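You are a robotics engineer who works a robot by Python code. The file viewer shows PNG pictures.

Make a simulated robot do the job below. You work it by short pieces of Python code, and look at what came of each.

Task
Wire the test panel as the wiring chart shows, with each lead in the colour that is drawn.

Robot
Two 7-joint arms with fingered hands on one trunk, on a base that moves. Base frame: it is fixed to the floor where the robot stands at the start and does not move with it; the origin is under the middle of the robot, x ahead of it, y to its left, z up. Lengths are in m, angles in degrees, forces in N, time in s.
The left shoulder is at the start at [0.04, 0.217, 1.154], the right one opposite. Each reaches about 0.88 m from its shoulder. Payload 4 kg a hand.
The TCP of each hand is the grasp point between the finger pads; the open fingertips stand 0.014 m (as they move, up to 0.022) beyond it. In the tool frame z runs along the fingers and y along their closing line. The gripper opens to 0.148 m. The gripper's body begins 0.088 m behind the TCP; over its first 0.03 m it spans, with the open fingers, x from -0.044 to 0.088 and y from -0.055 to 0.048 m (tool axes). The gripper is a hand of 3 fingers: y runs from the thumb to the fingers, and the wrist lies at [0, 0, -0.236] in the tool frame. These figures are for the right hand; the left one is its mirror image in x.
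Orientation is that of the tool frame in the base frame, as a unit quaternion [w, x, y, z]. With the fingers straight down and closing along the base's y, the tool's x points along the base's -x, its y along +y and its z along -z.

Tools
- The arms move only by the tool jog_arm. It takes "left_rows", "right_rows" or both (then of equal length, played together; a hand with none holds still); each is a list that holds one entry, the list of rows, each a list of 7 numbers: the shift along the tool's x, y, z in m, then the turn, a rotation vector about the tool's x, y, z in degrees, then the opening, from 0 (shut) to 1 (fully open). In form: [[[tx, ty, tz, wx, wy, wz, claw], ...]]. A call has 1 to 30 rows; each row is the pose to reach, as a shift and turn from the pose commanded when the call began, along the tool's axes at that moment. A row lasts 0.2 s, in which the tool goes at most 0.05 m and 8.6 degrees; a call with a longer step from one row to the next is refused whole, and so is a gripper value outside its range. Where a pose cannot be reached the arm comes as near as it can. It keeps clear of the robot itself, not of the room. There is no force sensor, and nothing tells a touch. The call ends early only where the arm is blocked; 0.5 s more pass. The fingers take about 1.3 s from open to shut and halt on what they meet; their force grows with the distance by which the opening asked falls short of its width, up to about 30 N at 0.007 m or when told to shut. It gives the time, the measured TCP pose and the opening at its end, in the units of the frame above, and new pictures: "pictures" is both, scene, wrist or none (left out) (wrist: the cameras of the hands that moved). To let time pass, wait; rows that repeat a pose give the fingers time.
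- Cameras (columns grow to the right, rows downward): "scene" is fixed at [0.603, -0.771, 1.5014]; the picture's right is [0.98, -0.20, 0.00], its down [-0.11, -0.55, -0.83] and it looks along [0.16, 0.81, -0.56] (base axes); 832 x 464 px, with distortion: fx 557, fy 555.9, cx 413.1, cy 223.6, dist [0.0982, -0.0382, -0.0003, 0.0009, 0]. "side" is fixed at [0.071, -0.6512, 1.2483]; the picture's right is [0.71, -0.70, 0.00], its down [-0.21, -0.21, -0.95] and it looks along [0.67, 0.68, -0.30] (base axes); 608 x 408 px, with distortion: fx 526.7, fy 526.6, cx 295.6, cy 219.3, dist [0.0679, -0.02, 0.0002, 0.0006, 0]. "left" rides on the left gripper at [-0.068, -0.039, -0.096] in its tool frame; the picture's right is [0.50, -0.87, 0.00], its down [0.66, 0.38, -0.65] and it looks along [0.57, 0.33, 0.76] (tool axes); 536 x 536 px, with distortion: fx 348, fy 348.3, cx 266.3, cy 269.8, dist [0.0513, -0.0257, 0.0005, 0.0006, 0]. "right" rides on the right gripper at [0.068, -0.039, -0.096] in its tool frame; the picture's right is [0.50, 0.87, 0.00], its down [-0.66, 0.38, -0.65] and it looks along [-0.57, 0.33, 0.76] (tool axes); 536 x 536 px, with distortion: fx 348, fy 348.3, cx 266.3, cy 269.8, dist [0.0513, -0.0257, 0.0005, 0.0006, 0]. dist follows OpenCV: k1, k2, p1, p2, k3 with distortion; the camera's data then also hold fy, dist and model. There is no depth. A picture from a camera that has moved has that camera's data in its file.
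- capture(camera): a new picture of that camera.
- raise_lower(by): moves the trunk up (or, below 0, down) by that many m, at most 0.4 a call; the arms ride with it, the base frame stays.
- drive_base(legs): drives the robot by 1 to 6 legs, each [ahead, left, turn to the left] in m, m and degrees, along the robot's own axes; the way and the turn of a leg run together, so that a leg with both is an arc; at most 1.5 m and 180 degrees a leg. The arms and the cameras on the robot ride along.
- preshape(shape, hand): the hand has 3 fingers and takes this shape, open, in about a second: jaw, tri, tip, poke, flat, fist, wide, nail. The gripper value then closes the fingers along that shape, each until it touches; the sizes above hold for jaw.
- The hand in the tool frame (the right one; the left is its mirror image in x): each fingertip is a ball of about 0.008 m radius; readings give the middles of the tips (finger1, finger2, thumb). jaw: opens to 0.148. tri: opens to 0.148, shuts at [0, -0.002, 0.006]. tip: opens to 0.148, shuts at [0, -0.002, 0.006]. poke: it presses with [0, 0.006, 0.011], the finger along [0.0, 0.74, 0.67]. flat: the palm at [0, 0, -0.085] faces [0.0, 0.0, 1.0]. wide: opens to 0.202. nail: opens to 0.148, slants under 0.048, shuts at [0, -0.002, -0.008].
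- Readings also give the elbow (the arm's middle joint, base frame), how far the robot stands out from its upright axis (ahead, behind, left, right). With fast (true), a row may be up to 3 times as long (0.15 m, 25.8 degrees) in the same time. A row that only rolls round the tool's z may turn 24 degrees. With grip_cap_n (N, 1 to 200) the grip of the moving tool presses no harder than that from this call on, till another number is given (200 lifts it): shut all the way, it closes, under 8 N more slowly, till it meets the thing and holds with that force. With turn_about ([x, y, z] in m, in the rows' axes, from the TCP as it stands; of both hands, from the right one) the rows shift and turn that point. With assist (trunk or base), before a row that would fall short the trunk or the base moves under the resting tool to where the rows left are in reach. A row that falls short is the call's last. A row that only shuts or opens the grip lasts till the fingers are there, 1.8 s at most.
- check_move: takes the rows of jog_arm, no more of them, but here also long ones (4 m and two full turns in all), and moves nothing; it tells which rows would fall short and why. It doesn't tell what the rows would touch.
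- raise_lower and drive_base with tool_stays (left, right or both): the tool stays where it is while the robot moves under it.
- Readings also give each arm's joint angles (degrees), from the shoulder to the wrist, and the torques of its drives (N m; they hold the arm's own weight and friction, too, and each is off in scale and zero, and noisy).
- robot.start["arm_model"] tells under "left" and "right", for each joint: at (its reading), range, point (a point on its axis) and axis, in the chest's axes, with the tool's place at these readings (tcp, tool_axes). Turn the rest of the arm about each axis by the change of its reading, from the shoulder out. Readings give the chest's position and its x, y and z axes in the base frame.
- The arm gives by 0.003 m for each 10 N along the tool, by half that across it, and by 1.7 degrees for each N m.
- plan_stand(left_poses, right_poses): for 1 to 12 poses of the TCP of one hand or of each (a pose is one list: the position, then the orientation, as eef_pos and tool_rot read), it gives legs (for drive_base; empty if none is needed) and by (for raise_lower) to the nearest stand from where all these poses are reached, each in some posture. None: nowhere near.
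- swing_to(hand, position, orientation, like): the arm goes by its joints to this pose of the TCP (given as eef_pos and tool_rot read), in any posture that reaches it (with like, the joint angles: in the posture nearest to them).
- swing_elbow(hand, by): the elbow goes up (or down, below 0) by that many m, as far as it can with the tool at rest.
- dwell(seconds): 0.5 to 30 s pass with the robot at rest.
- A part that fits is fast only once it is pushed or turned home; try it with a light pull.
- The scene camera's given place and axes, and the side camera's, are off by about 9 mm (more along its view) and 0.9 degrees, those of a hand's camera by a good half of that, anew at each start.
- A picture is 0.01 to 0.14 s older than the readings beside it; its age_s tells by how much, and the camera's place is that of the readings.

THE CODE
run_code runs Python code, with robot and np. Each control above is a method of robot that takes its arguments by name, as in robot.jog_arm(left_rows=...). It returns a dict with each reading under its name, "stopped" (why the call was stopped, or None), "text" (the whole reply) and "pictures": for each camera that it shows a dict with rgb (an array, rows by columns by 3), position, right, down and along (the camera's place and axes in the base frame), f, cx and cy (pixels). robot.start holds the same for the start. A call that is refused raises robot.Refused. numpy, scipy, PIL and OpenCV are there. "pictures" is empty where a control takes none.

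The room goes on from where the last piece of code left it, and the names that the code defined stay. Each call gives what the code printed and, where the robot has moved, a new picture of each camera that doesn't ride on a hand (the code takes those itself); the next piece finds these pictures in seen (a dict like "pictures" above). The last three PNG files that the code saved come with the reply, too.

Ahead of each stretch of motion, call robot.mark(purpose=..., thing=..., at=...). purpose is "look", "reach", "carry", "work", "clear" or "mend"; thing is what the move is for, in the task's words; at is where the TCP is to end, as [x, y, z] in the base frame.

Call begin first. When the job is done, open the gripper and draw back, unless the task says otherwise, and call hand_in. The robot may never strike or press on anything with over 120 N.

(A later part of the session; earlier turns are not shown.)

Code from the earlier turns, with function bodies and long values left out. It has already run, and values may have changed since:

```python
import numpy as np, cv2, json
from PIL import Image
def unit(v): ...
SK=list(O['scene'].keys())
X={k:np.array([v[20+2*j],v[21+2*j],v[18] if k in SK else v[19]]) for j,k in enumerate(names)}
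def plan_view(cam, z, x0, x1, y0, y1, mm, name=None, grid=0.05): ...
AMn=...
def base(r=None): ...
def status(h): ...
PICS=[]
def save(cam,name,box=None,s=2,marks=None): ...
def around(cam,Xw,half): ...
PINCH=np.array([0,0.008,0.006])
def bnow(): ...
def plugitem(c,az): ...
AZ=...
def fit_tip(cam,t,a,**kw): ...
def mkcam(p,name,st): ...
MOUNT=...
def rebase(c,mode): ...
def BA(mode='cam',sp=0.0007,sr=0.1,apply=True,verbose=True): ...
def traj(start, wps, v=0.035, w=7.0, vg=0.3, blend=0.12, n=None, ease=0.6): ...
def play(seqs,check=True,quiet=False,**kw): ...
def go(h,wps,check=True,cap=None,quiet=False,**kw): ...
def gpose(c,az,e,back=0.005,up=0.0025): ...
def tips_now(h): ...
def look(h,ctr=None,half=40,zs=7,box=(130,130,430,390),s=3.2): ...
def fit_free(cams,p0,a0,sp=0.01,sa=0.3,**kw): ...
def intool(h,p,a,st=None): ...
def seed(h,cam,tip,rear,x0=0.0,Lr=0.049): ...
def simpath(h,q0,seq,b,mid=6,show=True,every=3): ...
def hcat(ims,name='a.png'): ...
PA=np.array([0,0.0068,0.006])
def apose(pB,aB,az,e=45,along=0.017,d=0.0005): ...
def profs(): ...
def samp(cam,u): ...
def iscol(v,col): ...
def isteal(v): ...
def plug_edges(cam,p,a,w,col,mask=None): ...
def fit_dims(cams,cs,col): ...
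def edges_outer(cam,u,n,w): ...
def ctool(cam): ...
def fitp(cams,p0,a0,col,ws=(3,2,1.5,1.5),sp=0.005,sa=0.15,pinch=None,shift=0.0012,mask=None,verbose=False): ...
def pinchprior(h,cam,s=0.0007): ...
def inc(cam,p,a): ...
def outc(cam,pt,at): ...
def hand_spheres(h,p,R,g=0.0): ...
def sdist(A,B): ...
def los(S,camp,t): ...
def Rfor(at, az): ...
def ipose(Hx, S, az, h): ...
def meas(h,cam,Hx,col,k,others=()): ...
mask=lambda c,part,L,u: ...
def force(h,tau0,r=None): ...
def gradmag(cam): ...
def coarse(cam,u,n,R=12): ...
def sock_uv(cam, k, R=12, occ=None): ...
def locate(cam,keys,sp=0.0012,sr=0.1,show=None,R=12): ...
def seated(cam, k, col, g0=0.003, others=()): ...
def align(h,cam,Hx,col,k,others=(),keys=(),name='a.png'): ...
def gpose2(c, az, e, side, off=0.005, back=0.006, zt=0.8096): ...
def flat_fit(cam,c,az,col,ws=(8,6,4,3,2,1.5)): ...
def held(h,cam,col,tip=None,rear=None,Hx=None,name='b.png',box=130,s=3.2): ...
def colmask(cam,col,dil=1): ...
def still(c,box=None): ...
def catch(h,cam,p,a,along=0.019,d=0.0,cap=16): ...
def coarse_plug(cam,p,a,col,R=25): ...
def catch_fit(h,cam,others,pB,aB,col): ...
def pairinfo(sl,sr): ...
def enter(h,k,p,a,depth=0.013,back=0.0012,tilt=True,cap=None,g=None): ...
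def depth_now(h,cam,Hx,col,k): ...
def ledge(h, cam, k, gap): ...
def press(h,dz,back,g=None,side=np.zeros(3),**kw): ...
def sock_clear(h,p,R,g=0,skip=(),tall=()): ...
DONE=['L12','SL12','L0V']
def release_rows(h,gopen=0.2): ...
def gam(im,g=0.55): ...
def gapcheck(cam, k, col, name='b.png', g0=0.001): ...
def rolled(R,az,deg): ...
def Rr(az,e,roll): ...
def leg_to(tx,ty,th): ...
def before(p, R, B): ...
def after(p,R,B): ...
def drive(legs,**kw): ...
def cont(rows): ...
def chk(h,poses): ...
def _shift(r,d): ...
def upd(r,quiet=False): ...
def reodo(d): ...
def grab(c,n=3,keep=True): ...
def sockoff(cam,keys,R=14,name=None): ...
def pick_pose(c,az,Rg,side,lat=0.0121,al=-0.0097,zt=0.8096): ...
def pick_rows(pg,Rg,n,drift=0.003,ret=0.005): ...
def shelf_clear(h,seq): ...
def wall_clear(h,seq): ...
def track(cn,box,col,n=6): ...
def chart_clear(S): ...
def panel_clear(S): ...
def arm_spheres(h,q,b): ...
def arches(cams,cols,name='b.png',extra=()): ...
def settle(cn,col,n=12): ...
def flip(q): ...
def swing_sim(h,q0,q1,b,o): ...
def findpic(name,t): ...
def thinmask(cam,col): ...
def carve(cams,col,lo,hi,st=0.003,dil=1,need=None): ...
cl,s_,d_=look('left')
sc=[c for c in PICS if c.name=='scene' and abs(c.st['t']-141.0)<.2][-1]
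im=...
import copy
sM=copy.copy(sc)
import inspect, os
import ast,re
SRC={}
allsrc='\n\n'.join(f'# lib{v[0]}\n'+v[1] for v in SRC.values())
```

View /workdir/runs/start0/allsrc.txt

```text
   580	        return np.concatenate(r)
   581	    s=least_squares(rs,np.zeros(6),x_scale=1e-3,loss='soft_l1'); rs(s.x); print('locate',(s.x[:3]*1e3).round(1),np.degrees(s.x[3:]).round(2),'res',s.fun[6:].round(1)); return ob
   582	
   583	# lib17
   584	def gradmag(cam):
   585	    if not hasattr(cam,'_g'):
   586	        L=cv2.GaussianBlur(lab(cam)*np.float32([.7,1,1]),(0,0),0.8)
   587	        cam._g=(np.stack([cv2.Sobel(L,cv2.CV_32F,1,0,ksize=3),cv2.Sobel(L,cv2.CV_32F,0,1,ksize=3)],-1)/8)
   588	    return cam._g
   589	
   590	# lib17
   591	def coarse(cam,u,n,R=12):
   592	    G=gradmag(cam); H,W=G.shape[:2]; best=(-1,0,0)
   593	    for dy in range(-R,R+1):
   594	        for dx in range(-R,R+1):
   595	            x=np.clip(np.round(u[:,0]+dx).astype(int),0,W-1); y=np.clip(np.round(u[:,1]+dy).astype(int),0,H-1)
   596	            s=np.sqrt(np.linalg.norm(np.einsum('ncd,nd->nc',G[y,x],n),axis=1)).mean()*(1-0.12*(dx*dx+dy*dy)/R/R)
   597	            if s>best[0]: best=(s,dx,dy)
   598	    return np.array(best[1:],float)
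   599	
   600	# lib17
   601	def sock_uv(cam,k,R=12,occ=None):
   602	    # pixel of the socket's top centre, found by its outline
   603	    S=X[k]; L,u,n=contour(cam,S,UP,profs()['sock']); d=coarse(cam,u,n,R); sc=np.linalg.norm(S-cam.p)/cam.fx
   604	    def mask(cm,part,L,u):
   605	        m=~isteal(samp(cm,u))
   606	        if occ is not None: m&=~occ(u)
   607	        return m
   608	    mk=lambda v:(S+cam.R[:,:2]@v,UP); v0=np.linalg.solve(np.array([(cam.proj(S+cam.R[:,i]*1e-3)-cam.proj(S))/1e-3 for i in (0,1)]).T,d)
   609	    v,e=fit([cam],mk,v0,kind='sock',ws=(2.5,2,1.5),mask=mask); return cam.proj(mk(v)[0]),mk(v)[0],e
   610	
   611	# lib17
   612	def seated(cam,k,col,g0=0.003,others=()):
   613	    # plug standing in socket k: gap and lean
   614	    S=X[k]; mask=lambda c,part,L,u:((~inside(c,S,UP,profs()['sock'],u,0.5)) if part=='pin' else np.ones(len(u),bool))
   615	    mk=lambda v:(S-[0,0,.006]+unit([v[1]*.02,v[2]*.02,1])*(0.006+v[0]*1e-3),-unit([v[1]*.02,v[2]*.02,1])); v=np.array([g0*1e3,0,0])
   616	    for w in (6,4,3,2,1.5):
   617	        p,a1=mk(v); F1=frame(a1); cams=[cam]+list(others); ed=[plug_edges(c,p,a1,w if c.name in MOUNT else 1.5,col,mask) for c in cams]
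   618	        def rs(v):
   619	            p,a=mk(v); M=rv(np.cross(a1,a))@F1; r=[v[1:]/4]
   620	            for c,E in zip(cams,ed):
   621	                for part,L,e,n,wt in E:
   622	                    x=(np.sum((c.proj(p+L@M.T)-e)*n,1)-0.25)*wt/(0.5 if w<4 else 1.5); r.append(np.sign(x)*np.sqrt(np.log1p(x*x)))
   623	            return np.concatenate(r)
   624	        v=least_squares(rs,v).x
   625	    print(k,'gap mm',round(v[0],1),'lean deg x,y',(v[1:]*1.15).round(1)); return mk(v)
   626	
   627	# lib18
   628	def align(h,cam,Hx,col,k,others=(),keys=(),name='a.png'):
   629	    ims=[]; locate(cam,[k]+list(keys)); S=X[k]
   630	    mask=lambda c,part,L,u:((~inside(c,S,UP,profs()['sock'],u,0.5)) if part=='pin' else np.ones(len(u),bool))
   631	    p0,a0=outc(cam,*Hx)
   632	    p,a,of=fitp([cam],p0,a0,col,pinch=pinchprior(h,cam),mask=mask,ws=(6,4,3,2,1.5,1.5)); print('own  tip',((p+.016*a-S)*1e3).round(1),'axis',a.round(3))
   633	    if others:
   634	        p,a,of=fitp([cam]+list(others),p,a,col,pinch=pinchprior(h,cam),shift=0.0004,mask=mask,ws=(2,1.5,1.5),verbose=True); print('all  tip',((p+.016*a-S)*1e3).round(1),'axis',a.round(3))
   635	    Hn=inc(cam,p,a); print('in hand',(Hn[0]*1e3).round(1),Hn[1].round(3),'theta',round(np.degrees(np.arccos(Hn[1][2]))),'moved',((Hn[0]-Hx[0])*1e3).round(1),'turned',round(np.degrees(np.arccos(min(1,Hn[1]@Hx[1]))),1))
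   636	    it=[('plug',p,a),('sock',S,UP)]; ims=[draw(cam,it,0.5*(p+S)+[0,0,.004],100,2.8)]+[draw(c,it,0.5*(p+S)+[0,0,.003],23,12) for c in others]
   637	    hcat(ims,name); return p,a,Hn
   638	
   639	# lib19
   640	def gpose2(c,az,e,side,off=0.005,back=0.006,zt=0.8096):
   641	    # side: +1 if the neighbour lies on the tool's +x; zt: height of the tip centres (open to 0.16)
   642	    R=Rpick(az,e); q=np.r_[c[:2],0]-back*dirv(az)-side*off*R[:,0]-R@np.array([0,0.005,0.0055]); q[2]=zt-(R@np.array([0,0.0102,0.006]))[2]; return q,R
   643	
   644	# lib20
   645	def flat_fit(cam,c,az,col,ws=(8,6,4,3,2,1.5)):
   646	    z=0.806; mk=lambda v:(np.array([v[0],v[1],z])+dirv(v[2]*1e3)*.013,dirv(v[2]*1e3)); v=np.array([c[0],c[1],az/1e3])
   647	    for w in ws:
   648	        p,a1=mk(v); F1=frame(a1); E=plug_edges(cam,p,a1,w,col)
   649	        def rs(v):
   650	            p,a=mk(v); M=rv(np.cross(a1,a))@F1; r=[[(v[0]-c[0])/.01,(v[1]-c[1])/.01,(v[2]*1e3-az)/10]]
   651	            for part,L,e,n,wt in E:
   652	                x=(np.sum((cam.proj(p+L@M.T)-e)*n,1)-0.2)*wt/max(0.5,w/3); r.append(np.sign(x)*np.sqrt(np.log1p(x*x)))
   653	            return np.concatenate(r)
   654	        v=least_squares(rs,v,x_scale=1e-3).x
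   655	    return np.array([v[0],v[1],z]),v[2]*1e3
   656	
   657	# lib21
   658	def colmask(cam,col,dil=1):
   659	    m=iscol(lab(cam),col).astype(np.uint8)
   660	    return cv2.dilate(m,np.ones((2*dil+1,2*dil+1),np.uint8))>0 if dil else m>0
   661	
   662	# lib35
   663	def carve(cams,col,lo,hi,st=0.003,dil=1,need=None):
   664	    G=np.stack(np.meshgrid(*[np.arange(a,b,st) for a,b in zip(lo,hi)],indexing='ij'),-1).reshape(-1,3); v=np.zeros(len(G),int); bad=np.zeros(len(G),int)
   665	    for c in cams:
   666	        m=cv2.dilate(thinmask(c,col).astype(np.uint8),np.ones((2*dil+1,2*dil+1),np.uint8))>0; unk=isteal(lab(c)); H,W=m.shape
   667	        Z=(G-c.p)@c.R; fr=(Z[:,2]>0.03)&(np.hypot(Z[:,0],Z[:,1])<1.2*Z[:,2]); uv=np.zeros((len(G),2),int)-1; uv[fr]=np.round(c.proj(G[fr])).astype(int)
   668	        ok=(uv[:,0]>=0)&(uv[:,0]<W)&(uv[:,1]>=0)&(uv[:,1]<H); hit=np.zeros(len(G),bool); hit[ok]=m[uv[ok,1],uv[ok,0]]; u=~ok; u[ok]=unk[uv[ok,1],uv[ok,0]]
   669	        v+=hit; bad+=~hit&~u
   670	    return G[(v>=(need or min(3,len(cams))))&(bad<=(1 if len(cams)>4 else 0))]
   671	
   672	# lib23
   673	def catch_fit(h,cam,others,pB,aB,col):
   674	    p=coarse_plug(cam,pB,aB,col,30); ob=[(cam,cam.proj(p-aB*.013))]
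   675	    for c in others:
   676	        q=coarse_plug(c,pB,aB,col,5); ob.append((c,c.proj(q-aB*.013)))
   677	    if others:
   678	        c3=tri(ob); d=cam.ray(ob[0][1]); p=cam.p+d*((c3-cam.p)@d)+aB*.013
   679	    p,a,of=fitp([cam]+list(others),p,aB,col,ws=(4,3,2,2,1.5,1.5),sp=0.006,shift=0.001,verbose=True)
   680	    print('plug',p,a.round(3),'in hand',(inc(cam,p,a)[0]*1e3).round(1))
   681	    hcat([draw(cam,[('plug',p,a)],p-a*.006,70,3)]+[draw(c,[('plug',p+o,a)],p,21 if c.name not in MOUNT else 35,10 if c.name not in MOUNT else 6) for c,o in zip(others,of[1:])],'b.png')
   682	    return p,a
   683	
   684	# lib22
   685	def catch(h,cam,p,a,along=0.019,d=0.0,cap=16):
   686	    pc,Rc,g=CMD[h]; t,R=ctool(cam); fw=unit(Rc[:,2]*[1,1,0])
   687	    dv=(p-a*along-d*fw)-(t+R@PA); print('move',(dv*1e3).round(1)); n=max(2,int(np.ceil(np.linalg.norm(dv)/0.005)))
   688	    rows=[(pc+dv*(i+1)/n,Rc,g-(g-0.2)*(i+1)/n) for i in range(n)]+[(pc+dv,Rc,x) for x in (0.15,0.09,0.04,0.02,0.02)]
   689	    play({h:rows},check=False,grip_cap_n=cap)
   690	
   691	# lib23
   692	def coarse_plug(cam,p,a,col,R=25):
   693	    Pf=profs(); u,v=cam.proj(p-a*.015); sc=cam.fx/np.linalg.norm(cam.p-p); h=int(sc*0.024)+4; x0,y0=int(u)-h,int(v)-h
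   694	    gy,gx=np.mgrid[y0:y0+2*h,x0:x0+2*h]; uv=np.c_[gx.ravel(),gy.ravel()].astype(float)
   695	    ins=(inside(cam,p,a,Pf['body'],uv,0)|inside(cam,p,a,Pf['rel'],uv,0)).reshape(2*h,2*h); k=max(2,int(sc*.002))
   696	    T=ins.astype(np.float32)-(cv2.dilate(ins.astype(np.uint8),np.ones((2*k+1,2*k+1),np.uint8))&~ins)*np.float32(1)
   697	    Lb=lab(cam); M=np.where(iscol(Lb,col),1,np.where(isteal(Lb),0,-1)).astype(np.float32); pad=h*2+R+50; M=np.pad(M,pad)
   698	    sub=M[y0-R+pad:y0+2*h+R+pad,x0-R+pad:x0+2*h+R+pad]; Cc=cv2.matchTemplate(sub,T,cv2.TM_CCORR); iy,ix=np.unravel_index(Cc.argmax(),Cc.shape)
   699	    c=p-a*.013; d=cam.ray(cam.proj(c)+[ix-R,iy-R]); return p+(cam.p+d*np.linalg.norm(c-cam.p)-c)
   700	
   701	# lib32
   702	def enter(h,k,p,a,depth=0.013,back=0.0012,tilt=True,cap=None,g=None,other=None):
   703	    pc,Rc,g0=CMD[h]; g=g0 if g is None else g; TAU[h]=np.array(ST['r'][h+'_joint torques']); tip=p+.016*a
   704	    Rn=Rc; cam=[c for c in PICS if c.name==h][-1]; t,R=ctool(cam); lever=tip-t
   705	    if tilt and a[2]>-0.9997:
   706	        M=rv(np.cross(a,-UP)); Rn=M@Rc; tip=t+M@lever
   707	    err=pose(h)[0]-pc; pTop=pc+(X[k]-tip)+0.4*err*[1,1,0]; bk=-unit(Rc[:,2]*[1,1,0]); h0=tip[2]-X[k][2]
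   708	    zs=[z for z in (0.016,0.009) if z<h0-0.002]+[0.0045,0.0015]+list(-np.linspace(0.0015,depth,int(np.ceil(depth/0.003))))
   709	    rows=[]
   710	    for i,z in enumerate(zs):
   711	        f=min(1,(i+1)/2); q=pTop+[0,0,z]+bk*back*max(0,-z)/depth; q[:2]=pc[:2]+(q[:2]-pc[:2])*f; rows.append((q,slerp(Rc,Rn,f),g if z<-0.004 else g0))
   712	    sq={h:rows}
   713	    if other is not None:
   714	        o='left' if h=='right' else 'right'; sq[o]=traj(tuple(CMD[o]),[(CMD[o][0]+other,CMD[o][1],CMD[o][2])],n=len(rows))
   715	    play(sq,check=False,**({} if cap is None else dict(grip_cap_n=cap))); print('force',force(h,TAU[h]).round(1)); return pTop
   716	
   717	# lib25
   718	def depth_now(h,cam,Hx,col,k):
   719	    locate(cam,[k]); S=X[k]; p0,a0=outc(cam,*Hx)
   720	    mask=lambda c,part,L,u:((~inside(c,S,UP,profs()['sock'],u,0.5)) if part=='pin' else np.ones(len(u),bool))
   721	    p,a,of=fitp([cam],p0,a0,col,pinch=pinchprior(h,cam),mask=mask,ws=(6,4,3,2,1.5),sa=0.04); Hn=inc(cam,p,a)
   722	    print('shoulder-sock',((p-S)*1e3).round(1),'axis',a.round(3),'slid',((Hn[0]-Hx[0])*1e3).round(1)); return p,a,Hn
   723	
   724	# lib25
   725	def ledge(h,cam,k,gap):
   726	    # let go a little, go up to the plug's top cone and pinch there
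   727	    pc,Rc,g=CMD[h]; pm=pose(h)[0]; t,R=ctool(cam); pt=pm+(X[k]+[0,0,gap+0.030]-(t+R@np.array([0,0.0052,0.0055]))); print('shift',((pt-pm)*1e3).round(1))
   728	    play({h:[(0.5*(pc+pm),Rc,0.07),(pm+[0,0,.003],Rc,0.13),(0.4*pm+0.6*pt,Rc,0.14),(pt,Rc,0.12),(pt,Rc,0.06),(pt,Rc,0.01),(pt,Rc,0.0)]},check=False,grip_cap_n=200)
   729	
   730	# lib25
   731	def press(h,dz,back,g=None,side=np.zeros(3),**kw):
   732	    pc,Rc,g0=CMD[h]; bk=-unit(Rc[:,2]*[1,1,0]); n=max(2,int(np.ceil(dz/0.0035)))
   733	    play({h:[(pc+(bk*back+side)*min(1,1.15*(i+1)/n)-[0,0,dz*(i+1)/n],Rc,g0 if g is None else g) for i in range(n)]},check=False,**kw); print('force',force(h,TAU[h]).round(1))
   734	
   735	# lib26
   736	def release_rows(h,gopen=0.2):
   737	    pc,Rc,g=CMD[h]; pm=pose(h)[0]; bk=-unit(Rc[:,2]*[1,1,0])
   738	    return [(0.5*(pc+pm),Rc,0.05),(pm+[0,0,.002],Rc,0.12),(pm+[0,0,.006]+bk*.003,Rc,gopen-0.03),(pm+[0,0,.011]+bk*.012,Rc,gopen)],bk
   739	
   740	# lib27
   741	def gam(im,g=0.55): return (255*(im/255.)**g).astype(np.uint8)
   742	
   743	# lib27
   744	def gapcheck(cam,k,col,name='b.png',g0=0.001):
   745	    # socket outline (its lower two thirds) and plug outline fitted together; free: picture shift, gap, lean
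   746	    S=X[k]; cam.set(CORR[cam.name]); Pf=profs(); out=[]
   747	    L,u,n=contour(cam,S,UP,Pf['sock']); m=L[:,2]<-0.005; d=coarse(cam,u[m],n[m],10); sc=np.linalg.norm(S-cam.p)/cam.fx
   748	    B2=cam.R[:,:2]; v0=np.linalg.solve(np.array([(cam.proj(S+B2[:,i]*1e-3)-cam.proj(S))/1e-3 for i in (0,1)]).T,d)
   749	    v,e=fit([cam],lambda v:(S+B2@v,UP),v0,kind='sock',ws=(2.5,2,1.5),mask=lambda cm,part,L,u:(L[:,2]<-0.005)&~isteal(samp(cm,u)))
   750	    S2=S+B2@v; q=coarse_plug(cam,S2+[0,0,g0],-UP,col,12)
   751	    mk=lambda v:(S2-[0,0,.006]+unit([v[1]*.02,v[2]*.02,1])*(0.006+v[0]*1e-3),-unit([v[1]*.02,v[2]*.02,1]))
   752	    mask=lambda c,part,L,u:(np.zeros(len(u),bool) if part=='pin' else L[:,2]<-0.004)
   753	    best_=None
   754	    for gi in (0,2,4):
   755	        v=np.array([gi,0,0.])
   756	        for w in (4,3,2,1.5):
   757	            p,a1=mk(v); F1=frame(a1); E=plug_edges(cam,p,a1,w,col,mask)
   758	            def rs(v):
   759	                p,a=mk(v); M=rv(np.cross(a1,a))@F1; r=[v[1:]/1.0]
   760	                for part,L,e,n,wt in E:
   761	                    x=(np.sum((cam.proj(p+L@M.T)-e)*n,1)+(.5 if cam.name=='right' else .25))*wt/(0.5 if w<3 else 1.2); r.append(np.sign(x)*np.sqrt(np.log1p(x*x)))
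   762	                return np.concatenate(r)
   763	            s=least_squares(rs,v); v=s.x
   764	        score=np.sum(np.exp(-s.fun[2:]**2))
   765	        if best_ is None or score>best_[0]: best_=(score,v)
   766	    v=best_[1]; print(k,'gap mm',round(v[0],1),'lean',(v[1:]*1.15).round(1)); p,a=mk(v)
   767	    raw=gam(save(cam,None,box=around(cam,S2+[0,0,.008],85),s=3.5)); im=gam(draw(cam,[('plug',p,a),('sock',S2,UP)],S2+[0,0,.008],85,3.5)); hcat([raw,im],name); return v[0]
   768	
   769	# lib28
   770	def Rr(az,e,roll): return Rins(az,e)@Rz(roll)
   771	
   772	# lib28
   773	def leg_to(tx,ty,th):
   774	    b=base(); d=Rz(-b[2])[:2,:2]@np.array([tx-b[0],ty-b[1]]); t=np.radians(th-b[2])
   775	    if abs(t)>1e-3: d=np.linalg.solve(np.array([[np.sin(t),-(1-np.cos(t))],[1-np.cos(t),np.sin(t)]])/t,d)
   776	    return [float(d[0]),float(d[1]),float(np.degrees(t))]
   777	
   778	# lib28
   779	def before(p,R,B):
   780	    # the pose now that the base move to B=(x,y,heading) turns into (p,R)
   781	    b=base(); M=Rz(b[2]-B[2]); return np.r_[b[:2],0]+M@(np.array(p)-np.r_[B[:2],0]),M@R
   782	
   783	# lib28
   784	def after(p,R,B):
   785	    b=base(); M=Rz(B[2]-b[2]); return np.r_[B[:2],0]+M@(np.array(p)-np.r_[b[:2],0]),M@R
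   786	
   787	# lib29
   788	def cont(rows):
   789	    prev=np.zeros(3)
   790	    for r in rows:
   791	        w=np.array(r[3:6]); n=np.linalg.norm(w)
   792	        if n>90:
   793	            w2=w*(n-360)/n
   794	            if np.linalg.norm(w2-prev)<np.linalg.norm(w-prev): w=w2
   795	        r[3:6]=[float(x) for x in w]; prev=w
   796	    return rows
   797	
   798	# lib30
   799	def _shift(r,d):
   800	    for k in ['left_eef_pos','right_eef_pos','left_elbow','right_elbow','chest position']: r[k]=list(np.array(r[k])+d)
   801	    b=list(r['robot x, y, heading']); r['robot x, y, heading']=[round(float(b[0]+d[0]),4),round(float(b[1]+d[1]),4),b[2]]
   802	
   803	# lib30
   804	def reodo(d):
   805	    d=np.r_[d[:2],0]; ODO[:]=ODO+d; ST['r']=dict(ST['r']); _shift(ST['r'],d)
   806	    for h in CMD: CMD[h][0]=CMD[h][0]+d
   807	    print('ODO',(ODO*1e3).round(1))
   808	
   809	# lib30
   810	def sockoff(cam,keys,R=14,name=None):
   811	    o=[]; ims=[]
   812	    for k in keys:
   813	        uv,c,e=sock_uv(cam,k,R); o.append(cam.onz(uv,X[k][2])-X[k]); ims.append(draw(cam,[('sock',c,UP)],c-[0,0,.009],30,4))
   814	    o=np.array(o); print('sockoff',dict(zip(keys,(o[:,:2]*1e3).round(1).tolist())))
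   815	    if name: tile(ims,name)
   816	    return np.median(o,0)
   817	
   818	# lib31
   819	def pick_pose(c,az,Rg,side,lat=0.0121,al=-0.0097,zt=0.8096):
   820	    f=np.array([[side*.0171,.0099,.006],[-side*.0171,.0099,.006]])@Rg.T; a=dirv(az); n=side*dirv(az-90)
   821	    q=np.r_[c[:2],0]+n*(lat-f[0]@n)+a*(al-f.mean(0)@a); q[2]=zt-f[:,2].mean(); return q,n
   822	
   823	# lib31
   824	def pick_rows(pg,Rg,n,drift=0.003,ret=0.005):
   825	    rows=[(pg+[0,0,z]-n*d*drift/3,Rg,0.16) for z,d in [(.008,0),(.004,.5),(.001,2),(-.001,3)]]; p1=rows[-1][0]
   826	    return rows+[(p1+n*x*ret/5-[0,0,z*1e-3],Rg,g) for x,z,g in [(1.5,1.5,.12),(3,3,.08),(4.5,4.5,.04),(5,5.8,0),(5,5.8,0)]]
   827	
   828	# lib31
   829	def shelf_clear(h,seq):
   830	    o=9
   831	    for p,R,g in seq:
   832	        S=hand_spheres(h,p,R,g); o=min(o,(np.hypot(np.maximum(0.877-0.07*S[:,1]-S[:,0],0),np.maximum(1.385-S[:,2],0))-S[:,3]).min())
   833	    return round(o,3)
   834	
   835	# lib31
   836	def wall_clear(h,seq):
   837	    return round(min((lambda S:(1.127-0.07*S[:,1]-S[:,0]-S[:,3]).min())(hand_spheres(h,p,R,g)) for p,R,g in seq),4)
   838	
   839	# lib34
   840	def arches(cams,cols,name='b.png',extra=()):
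   841	    s=1600; W=int(.52*s); T=np.full((int(.34*s)+int(.22*s),W,3),255,np.uint8); out={}; C={'red':(220,0,0),'black':(0,0,0),'yellow':(220,180,0),'blue':(0,0,255),'green':(0,160,0)}
   842	    top=lambda p:(int((0.11-p[1])*s),int((1.09-p[0])*s)); sid=lambda p:(int((0.11-p[1])*s),int(.34*s+(1.06-p[2])*s))
   843	    for y in np.arange(-0.4,0.11,0.05): cv2.line(T,top([1.09,y]),(top([0,y])[0],T.shape[0]),(220,220,220)); cv2.putText(T,'%.2f'%y,(top([0,y])[0],10),0,.35,(0,0,0))
   844	    for x in np.arange(0.8,1.09,0.05): cv2.line(T,top([x,.11]),top([x,-.41]),(220,220,220)); cv2.putText(T,'%.2f'%x,top([x,.11]),0,.35,(0,0,0))
   845	    for z in np.arange(0.85,1.06,0.05): cv2.line(T,sid([0,.11,z]),sid([0,-.41,z]),(220,220,220)); cv2.putText(T,'z%.2f'%z,sid([0,.11,z]),0,.35,(0,0,0))
   846	    for col in cols:
   847	        G=carve(cams,col,lo=(0.76,-0.40,0.895),hi=(1.08,0.10,1.05),st=0.0025,dil=1); out[col]=G
   848	        for g in G: cv2.circle(T,top(g),1,C[col],-1); cv2.circle(T,sid(g),1,C[col],-1)
   849	    for k in SK: cv2.circle(T,top(X[k]),10,(0,170,170),1); cv2.putText(T,k,(top(X[k])[0]-15,top(X[k])[1]+22),0,.35,(0,120,120))
   850	    for S in extra:
   851	        for q in S: cv2.circle(T,top(q),int(q[3]*s),(200,0,200),1); cv2.circle(T,sid(q),int(q[3]*s),(200,0,200),1)
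   852	    Image.fromarray(T).save(name); return out
   853	
   854	# lib35
   855	def thinmask(cam,col):
   856	    Lb=lab(cam)
   857	    if col=='black':
   858	        L=Lb[...,0]; bh=cv2.morphologyEx(L,cv2.MORPH_BLACKHAT,np.ones((11,11),np.uint8)); return (L<30)&(bh>0.45*(L+bh))&(np.hypot(Lb[...,1],Lb[...,2])<12)
   859	    return iscol(Lb,col)
[859 lines total]
```

```python
status('left'); status('right'); print(base(), bnow())
sc=grab('scene'); sd=grab('side'); cl=grab('left'); cr=grab('right')
save(sc,'a.png',s=1.8); save(sd,'b.png',s=2.2); hcat([gam(save(cl,None,s=1.5),0.7),gam(save(cr,None,s=1.5),0.7)],'c.png')
print({k:X[k].round(4).tolist() for k in SK}); print(DONE)
for h in AMn: print(h,AMn[h]['rng'].T)
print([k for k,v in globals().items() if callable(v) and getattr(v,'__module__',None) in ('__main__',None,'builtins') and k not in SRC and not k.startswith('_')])
```

```text
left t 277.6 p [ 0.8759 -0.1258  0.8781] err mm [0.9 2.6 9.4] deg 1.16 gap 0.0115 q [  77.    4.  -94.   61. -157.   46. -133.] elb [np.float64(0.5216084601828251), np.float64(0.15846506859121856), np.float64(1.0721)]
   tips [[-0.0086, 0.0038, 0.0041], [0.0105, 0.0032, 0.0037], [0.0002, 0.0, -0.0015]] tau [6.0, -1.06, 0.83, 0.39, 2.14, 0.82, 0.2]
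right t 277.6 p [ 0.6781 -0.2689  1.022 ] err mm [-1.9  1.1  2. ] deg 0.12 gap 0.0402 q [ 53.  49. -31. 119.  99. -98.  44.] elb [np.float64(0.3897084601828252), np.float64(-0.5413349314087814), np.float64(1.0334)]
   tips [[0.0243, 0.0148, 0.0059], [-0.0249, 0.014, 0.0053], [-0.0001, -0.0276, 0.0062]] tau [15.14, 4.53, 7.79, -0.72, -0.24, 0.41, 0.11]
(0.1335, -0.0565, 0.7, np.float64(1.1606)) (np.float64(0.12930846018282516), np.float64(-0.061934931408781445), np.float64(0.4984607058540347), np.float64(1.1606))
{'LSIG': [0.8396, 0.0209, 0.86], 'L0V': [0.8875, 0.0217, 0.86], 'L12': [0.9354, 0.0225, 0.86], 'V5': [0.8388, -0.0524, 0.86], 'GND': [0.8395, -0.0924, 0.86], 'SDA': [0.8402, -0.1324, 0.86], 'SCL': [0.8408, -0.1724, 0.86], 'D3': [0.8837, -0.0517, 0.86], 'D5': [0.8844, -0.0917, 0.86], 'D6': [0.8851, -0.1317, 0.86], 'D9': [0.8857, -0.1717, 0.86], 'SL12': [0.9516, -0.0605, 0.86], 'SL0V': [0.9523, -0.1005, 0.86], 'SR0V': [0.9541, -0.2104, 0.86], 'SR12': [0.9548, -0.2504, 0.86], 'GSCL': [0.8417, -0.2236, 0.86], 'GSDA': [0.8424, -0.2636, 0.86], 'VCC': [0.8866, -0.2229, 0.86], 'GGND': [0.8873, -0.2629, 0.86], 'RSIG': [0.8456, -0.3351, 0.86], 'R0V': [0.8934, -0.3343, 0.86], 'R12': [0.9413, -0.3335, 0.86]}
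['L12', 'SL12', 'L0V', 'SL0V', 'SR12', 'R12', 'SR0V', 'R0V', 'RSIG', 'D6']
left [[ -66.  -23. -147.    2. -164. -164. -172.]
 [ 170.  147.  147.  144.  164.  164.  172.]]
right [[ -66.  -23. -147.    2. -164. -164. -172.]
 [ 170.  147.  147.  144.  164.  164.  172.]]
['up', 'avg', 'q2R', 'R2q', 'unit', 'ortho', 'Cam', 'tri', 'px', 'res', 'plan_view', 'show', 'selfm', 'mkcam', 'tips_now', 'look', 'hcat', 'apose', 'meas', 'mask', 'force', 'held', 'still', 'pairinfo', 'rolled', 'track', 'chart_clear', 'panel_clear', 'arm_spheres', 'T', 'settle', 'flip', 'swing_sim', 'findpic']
at 278 s; pictures: a.png, b.png, c.png
```

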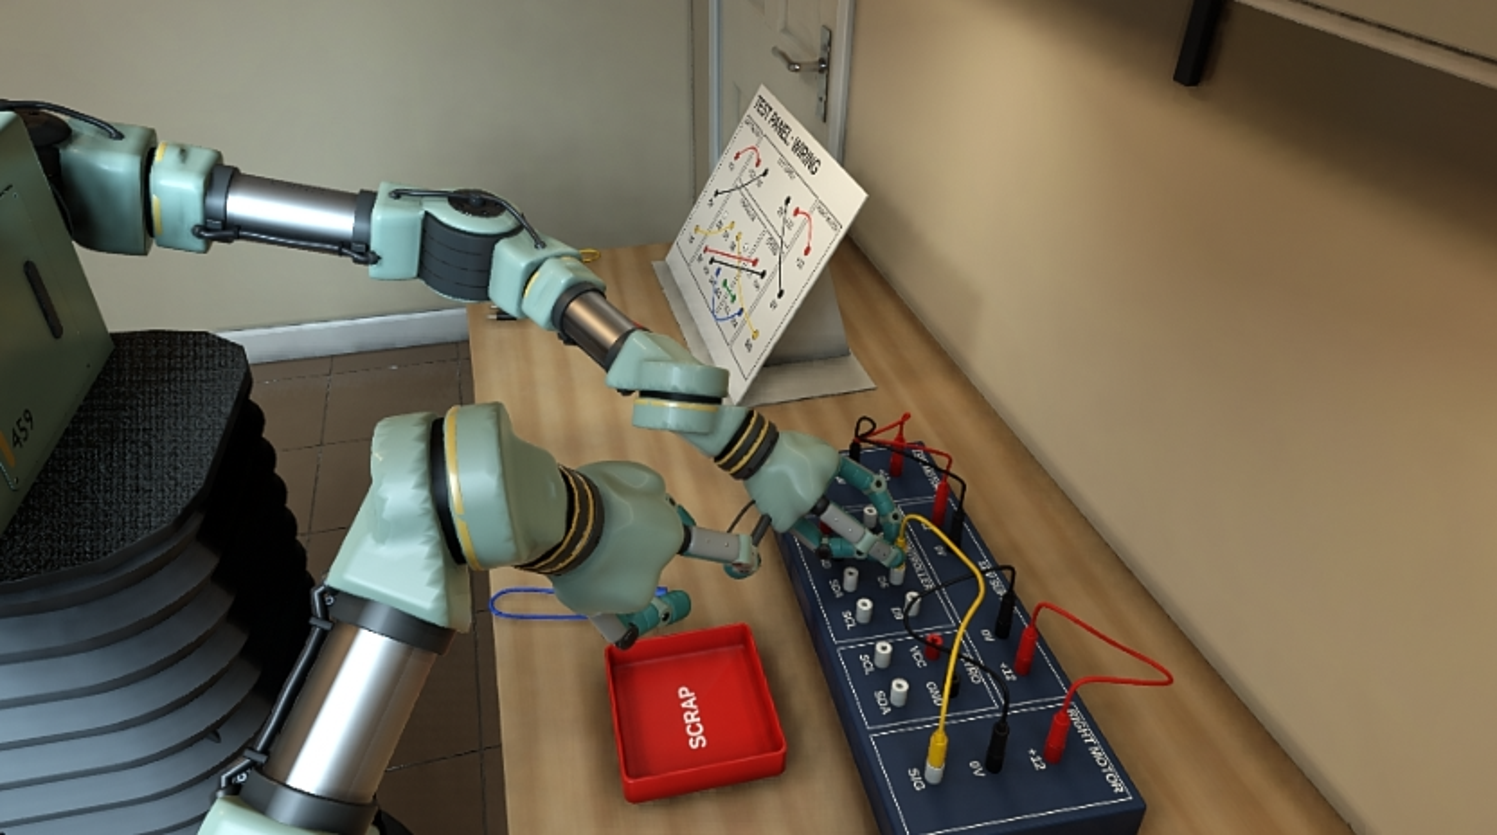

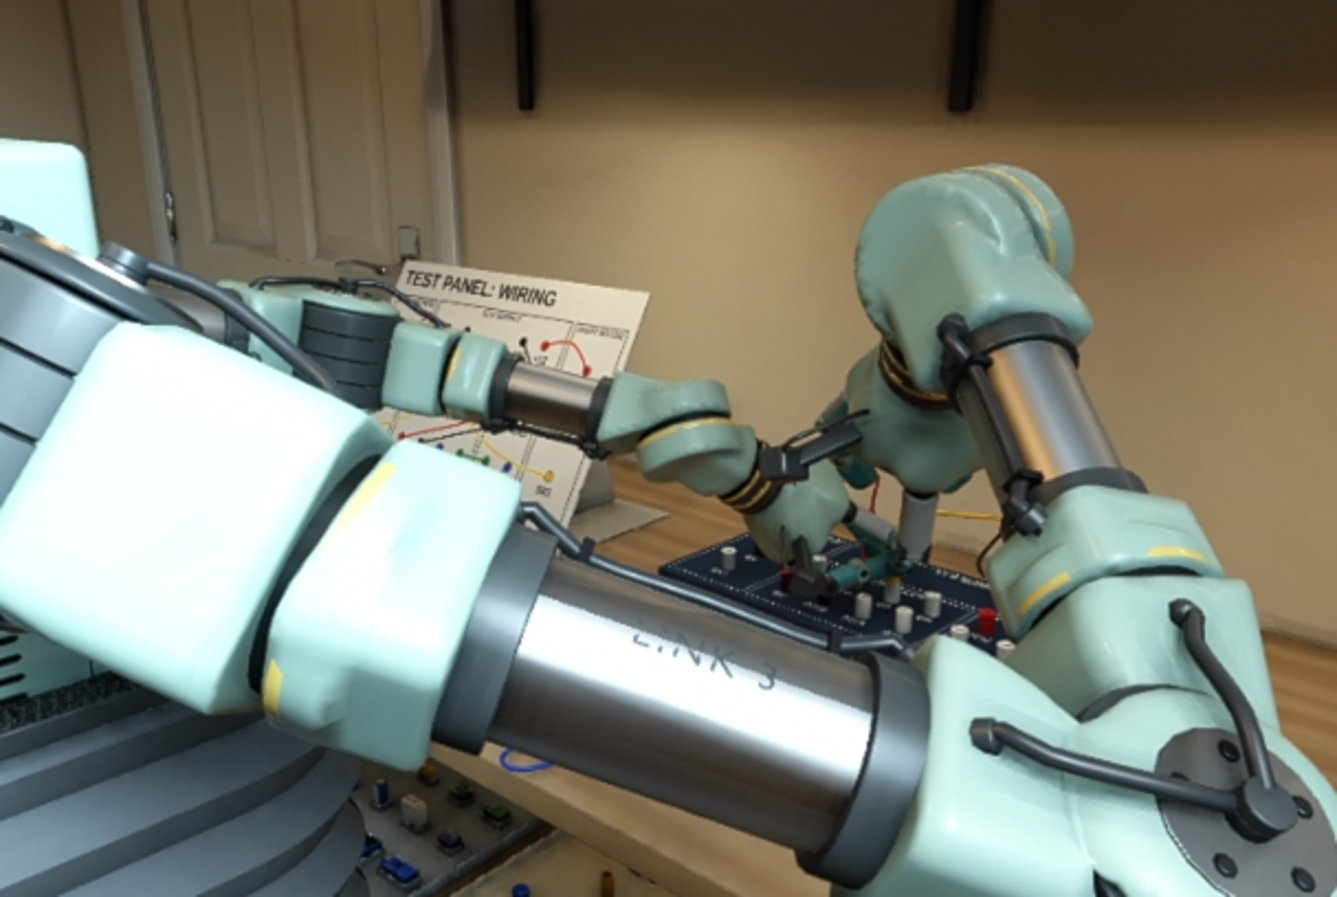

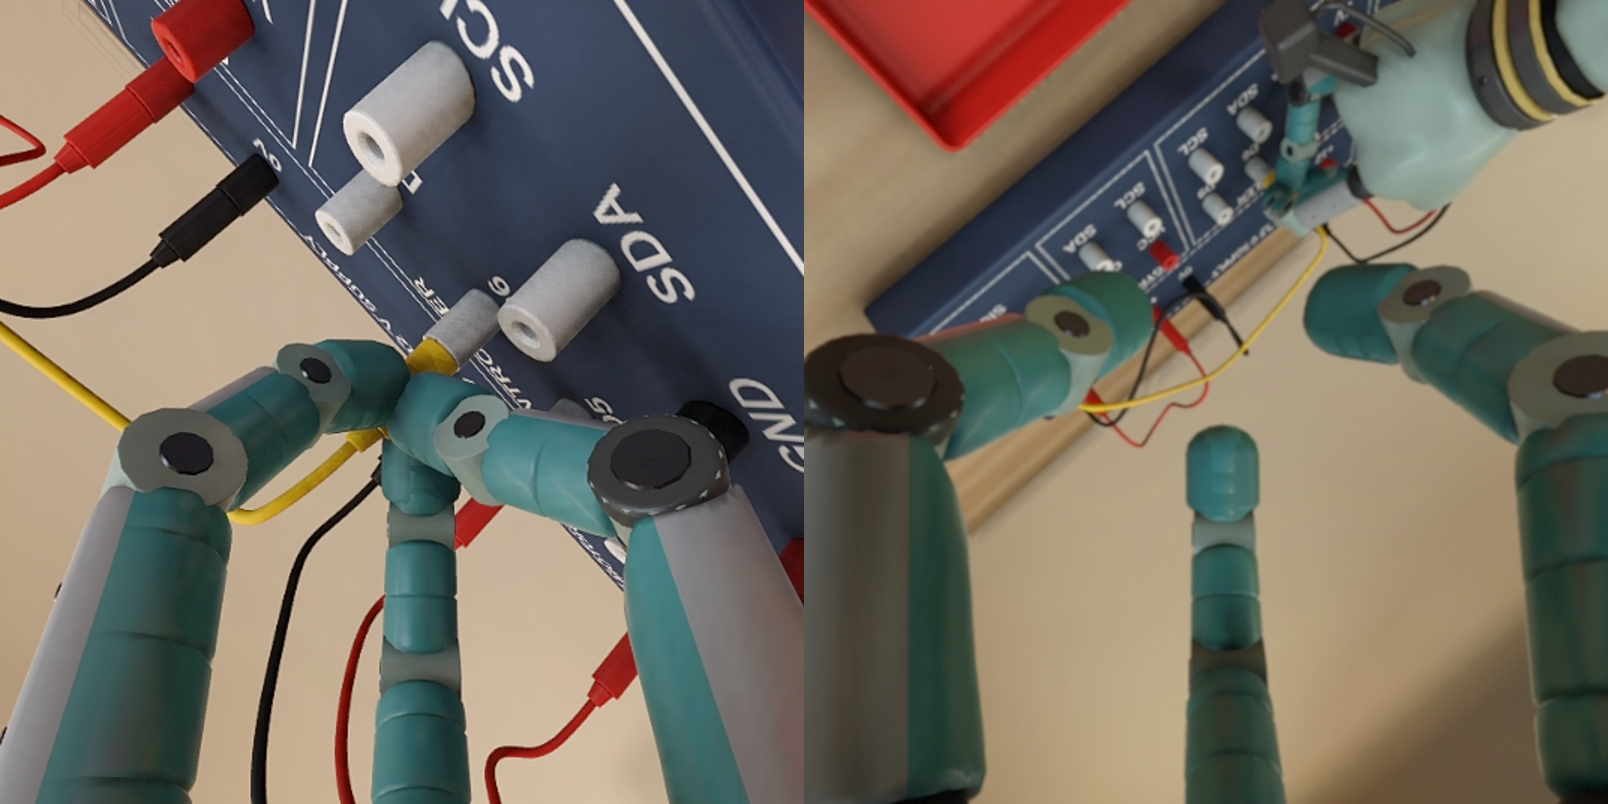

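```python
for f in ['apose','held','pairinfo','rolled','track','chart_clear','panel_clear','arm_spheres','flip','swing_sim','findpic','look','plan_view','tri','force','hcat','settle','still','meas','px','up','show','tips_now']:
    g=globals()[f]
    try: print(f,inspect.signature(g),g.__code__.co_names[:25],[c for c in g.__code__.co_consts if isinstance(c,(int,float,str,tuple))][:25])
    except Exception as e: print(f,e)
print(len(PICS))
P=np.array([0.6,0.55,0.806])
L=[]
for c in PICS:
    z=(P-c.p)@c.R
    if z[2]>0.05 and np.hypot(z[0],z[1])<0.75*z[2] and c.name in MOUNT: L.append((round(float(np.linalg.norm(P-c.p)),2),c.id,c.name,c.p.round(2).tolist()))
print(sorted(L)[:12])
print(PA,PINCH)
```

```text
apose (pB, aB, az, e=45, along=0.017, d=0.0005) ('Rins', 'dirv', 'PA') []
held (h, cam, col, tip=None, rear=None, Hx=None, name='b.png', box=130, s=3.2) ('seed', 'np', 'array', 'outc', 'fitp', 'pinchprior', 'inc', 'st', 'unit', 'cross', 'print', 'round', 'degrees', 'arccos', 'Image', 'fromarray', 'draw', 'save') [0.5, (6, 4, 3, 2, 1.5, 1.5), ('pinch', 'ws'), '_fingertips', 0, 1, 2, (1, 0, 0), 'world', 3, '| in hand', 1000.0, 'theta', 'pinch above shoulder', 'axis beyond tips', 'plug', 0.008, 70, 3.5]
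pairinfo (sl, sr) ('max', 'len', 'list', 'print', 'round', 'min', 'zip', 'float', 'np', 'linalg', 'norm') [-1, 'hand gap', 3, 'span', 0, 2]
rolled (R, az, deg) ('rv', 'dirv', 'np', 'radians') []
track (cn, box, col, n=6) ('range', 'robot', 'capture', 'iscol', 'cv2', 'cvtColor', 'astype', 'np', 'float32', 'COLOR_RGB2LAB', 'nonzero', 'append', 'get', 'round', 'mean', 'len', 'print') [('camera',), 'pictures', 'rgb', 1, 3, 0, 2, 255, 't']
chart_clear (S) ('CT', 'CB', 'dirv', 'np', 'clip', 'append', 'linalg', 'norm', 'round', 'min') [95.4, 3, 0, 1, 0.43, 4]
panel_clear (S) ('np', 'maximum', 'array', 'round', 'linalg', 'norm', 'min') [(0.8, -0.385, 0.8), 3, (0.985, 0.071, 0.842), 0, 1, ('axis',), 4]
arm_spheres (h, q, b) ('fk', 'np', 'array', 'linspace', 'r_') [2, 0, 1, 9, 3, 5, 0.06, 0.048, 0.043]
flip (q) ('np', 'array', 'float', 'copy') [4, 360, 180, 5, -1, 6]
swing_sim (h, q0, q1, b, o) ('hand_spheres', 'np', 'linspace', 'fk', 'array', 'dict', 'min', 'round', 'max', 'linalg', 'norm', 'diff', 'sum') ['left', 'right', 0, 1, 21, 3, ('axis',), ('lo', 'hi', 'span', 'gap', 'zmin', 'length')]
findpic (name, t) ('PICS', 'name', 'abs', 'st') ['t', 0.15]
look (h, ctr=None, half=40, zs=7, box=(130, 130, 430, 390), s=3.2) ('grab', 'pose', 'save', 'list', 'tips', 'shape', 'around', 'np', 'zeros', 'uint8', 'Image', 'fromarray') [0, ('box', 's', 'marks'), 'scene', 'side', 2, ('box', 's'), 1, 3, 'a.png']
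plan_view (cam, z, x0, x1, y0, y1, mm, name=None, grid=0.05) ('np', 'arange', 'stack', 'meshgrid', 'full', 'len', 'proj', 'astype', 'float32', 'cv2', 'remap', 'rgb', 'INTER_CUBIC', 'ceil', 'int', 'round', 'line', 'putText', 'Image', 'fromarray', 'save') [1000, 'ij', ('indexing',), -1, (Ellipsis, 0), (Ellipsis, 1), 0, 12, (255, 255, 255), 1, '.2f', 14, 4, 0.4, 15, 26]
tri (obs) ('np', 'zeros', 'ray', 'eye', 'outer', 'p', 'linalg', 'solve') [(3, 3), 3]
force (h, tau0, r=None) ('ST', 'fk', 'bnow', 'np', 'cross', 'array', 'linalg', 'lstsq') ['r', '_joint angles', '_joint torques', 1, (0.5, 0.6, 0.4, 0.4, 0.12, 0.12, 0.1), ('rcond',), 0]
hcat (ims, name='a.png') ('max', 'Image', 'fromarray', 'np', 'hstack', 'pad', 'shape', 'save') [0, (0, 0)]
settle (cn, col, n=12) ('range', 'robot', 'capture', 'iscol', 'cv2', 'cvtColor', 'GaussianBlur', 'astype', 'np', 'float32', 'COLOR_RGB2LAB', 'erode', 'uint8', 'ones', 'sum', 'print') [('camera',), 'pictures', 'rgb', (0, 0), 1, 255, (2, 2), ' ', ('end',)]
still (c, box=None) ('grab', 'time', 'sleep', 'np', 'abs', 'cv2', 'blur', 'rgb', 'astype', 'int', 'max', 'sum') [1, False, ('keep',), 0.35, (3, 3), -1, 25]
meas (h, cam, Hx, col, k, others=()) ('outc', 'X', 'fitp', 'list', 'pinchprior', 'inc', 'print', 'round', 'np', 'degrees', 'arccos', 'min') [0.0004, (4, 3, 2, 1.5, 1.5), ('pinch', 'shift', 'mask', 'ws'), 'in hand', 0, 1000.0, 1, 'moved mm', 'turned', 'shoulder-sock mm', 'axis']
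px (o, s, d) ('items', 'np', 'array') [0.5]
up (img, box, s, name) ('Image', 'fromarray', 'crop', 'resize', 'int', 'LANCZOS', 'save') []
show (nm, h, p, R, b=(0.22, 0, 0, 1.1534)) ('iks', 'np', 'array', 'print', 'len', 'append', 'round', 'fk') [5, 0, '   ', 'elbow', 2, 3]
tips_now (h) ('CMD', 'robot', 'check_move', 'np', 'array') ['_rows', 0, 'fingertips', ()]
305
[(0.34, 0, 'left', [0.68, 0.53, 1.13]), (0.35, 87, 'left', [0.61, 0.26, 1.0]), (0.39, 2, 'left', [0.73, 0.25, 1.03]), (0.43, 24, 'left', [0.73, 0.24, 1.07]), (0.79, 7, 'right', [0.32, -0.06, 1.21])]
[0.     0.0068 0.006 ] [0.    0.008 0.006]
at 278 s; pictures: none, as the robot has not moved
```

```python
ims=[]
for i,nm in zip([0,87,2],['a.png','b.png','c.png']):
    c=PICS[i]
    im=plan_view(c,0.803,0.46,0.76,0.38,0.74,0.3,grid=0.05)
    Image.fromarray(gam(im,0.8)).save(nm); print(im.shape)
```

```text
(1000, 1200, 3)
(1000, 1200, 3)
(1000, 1200, 3)
at 278 s; pictures: a.png, b.png, c.png
```

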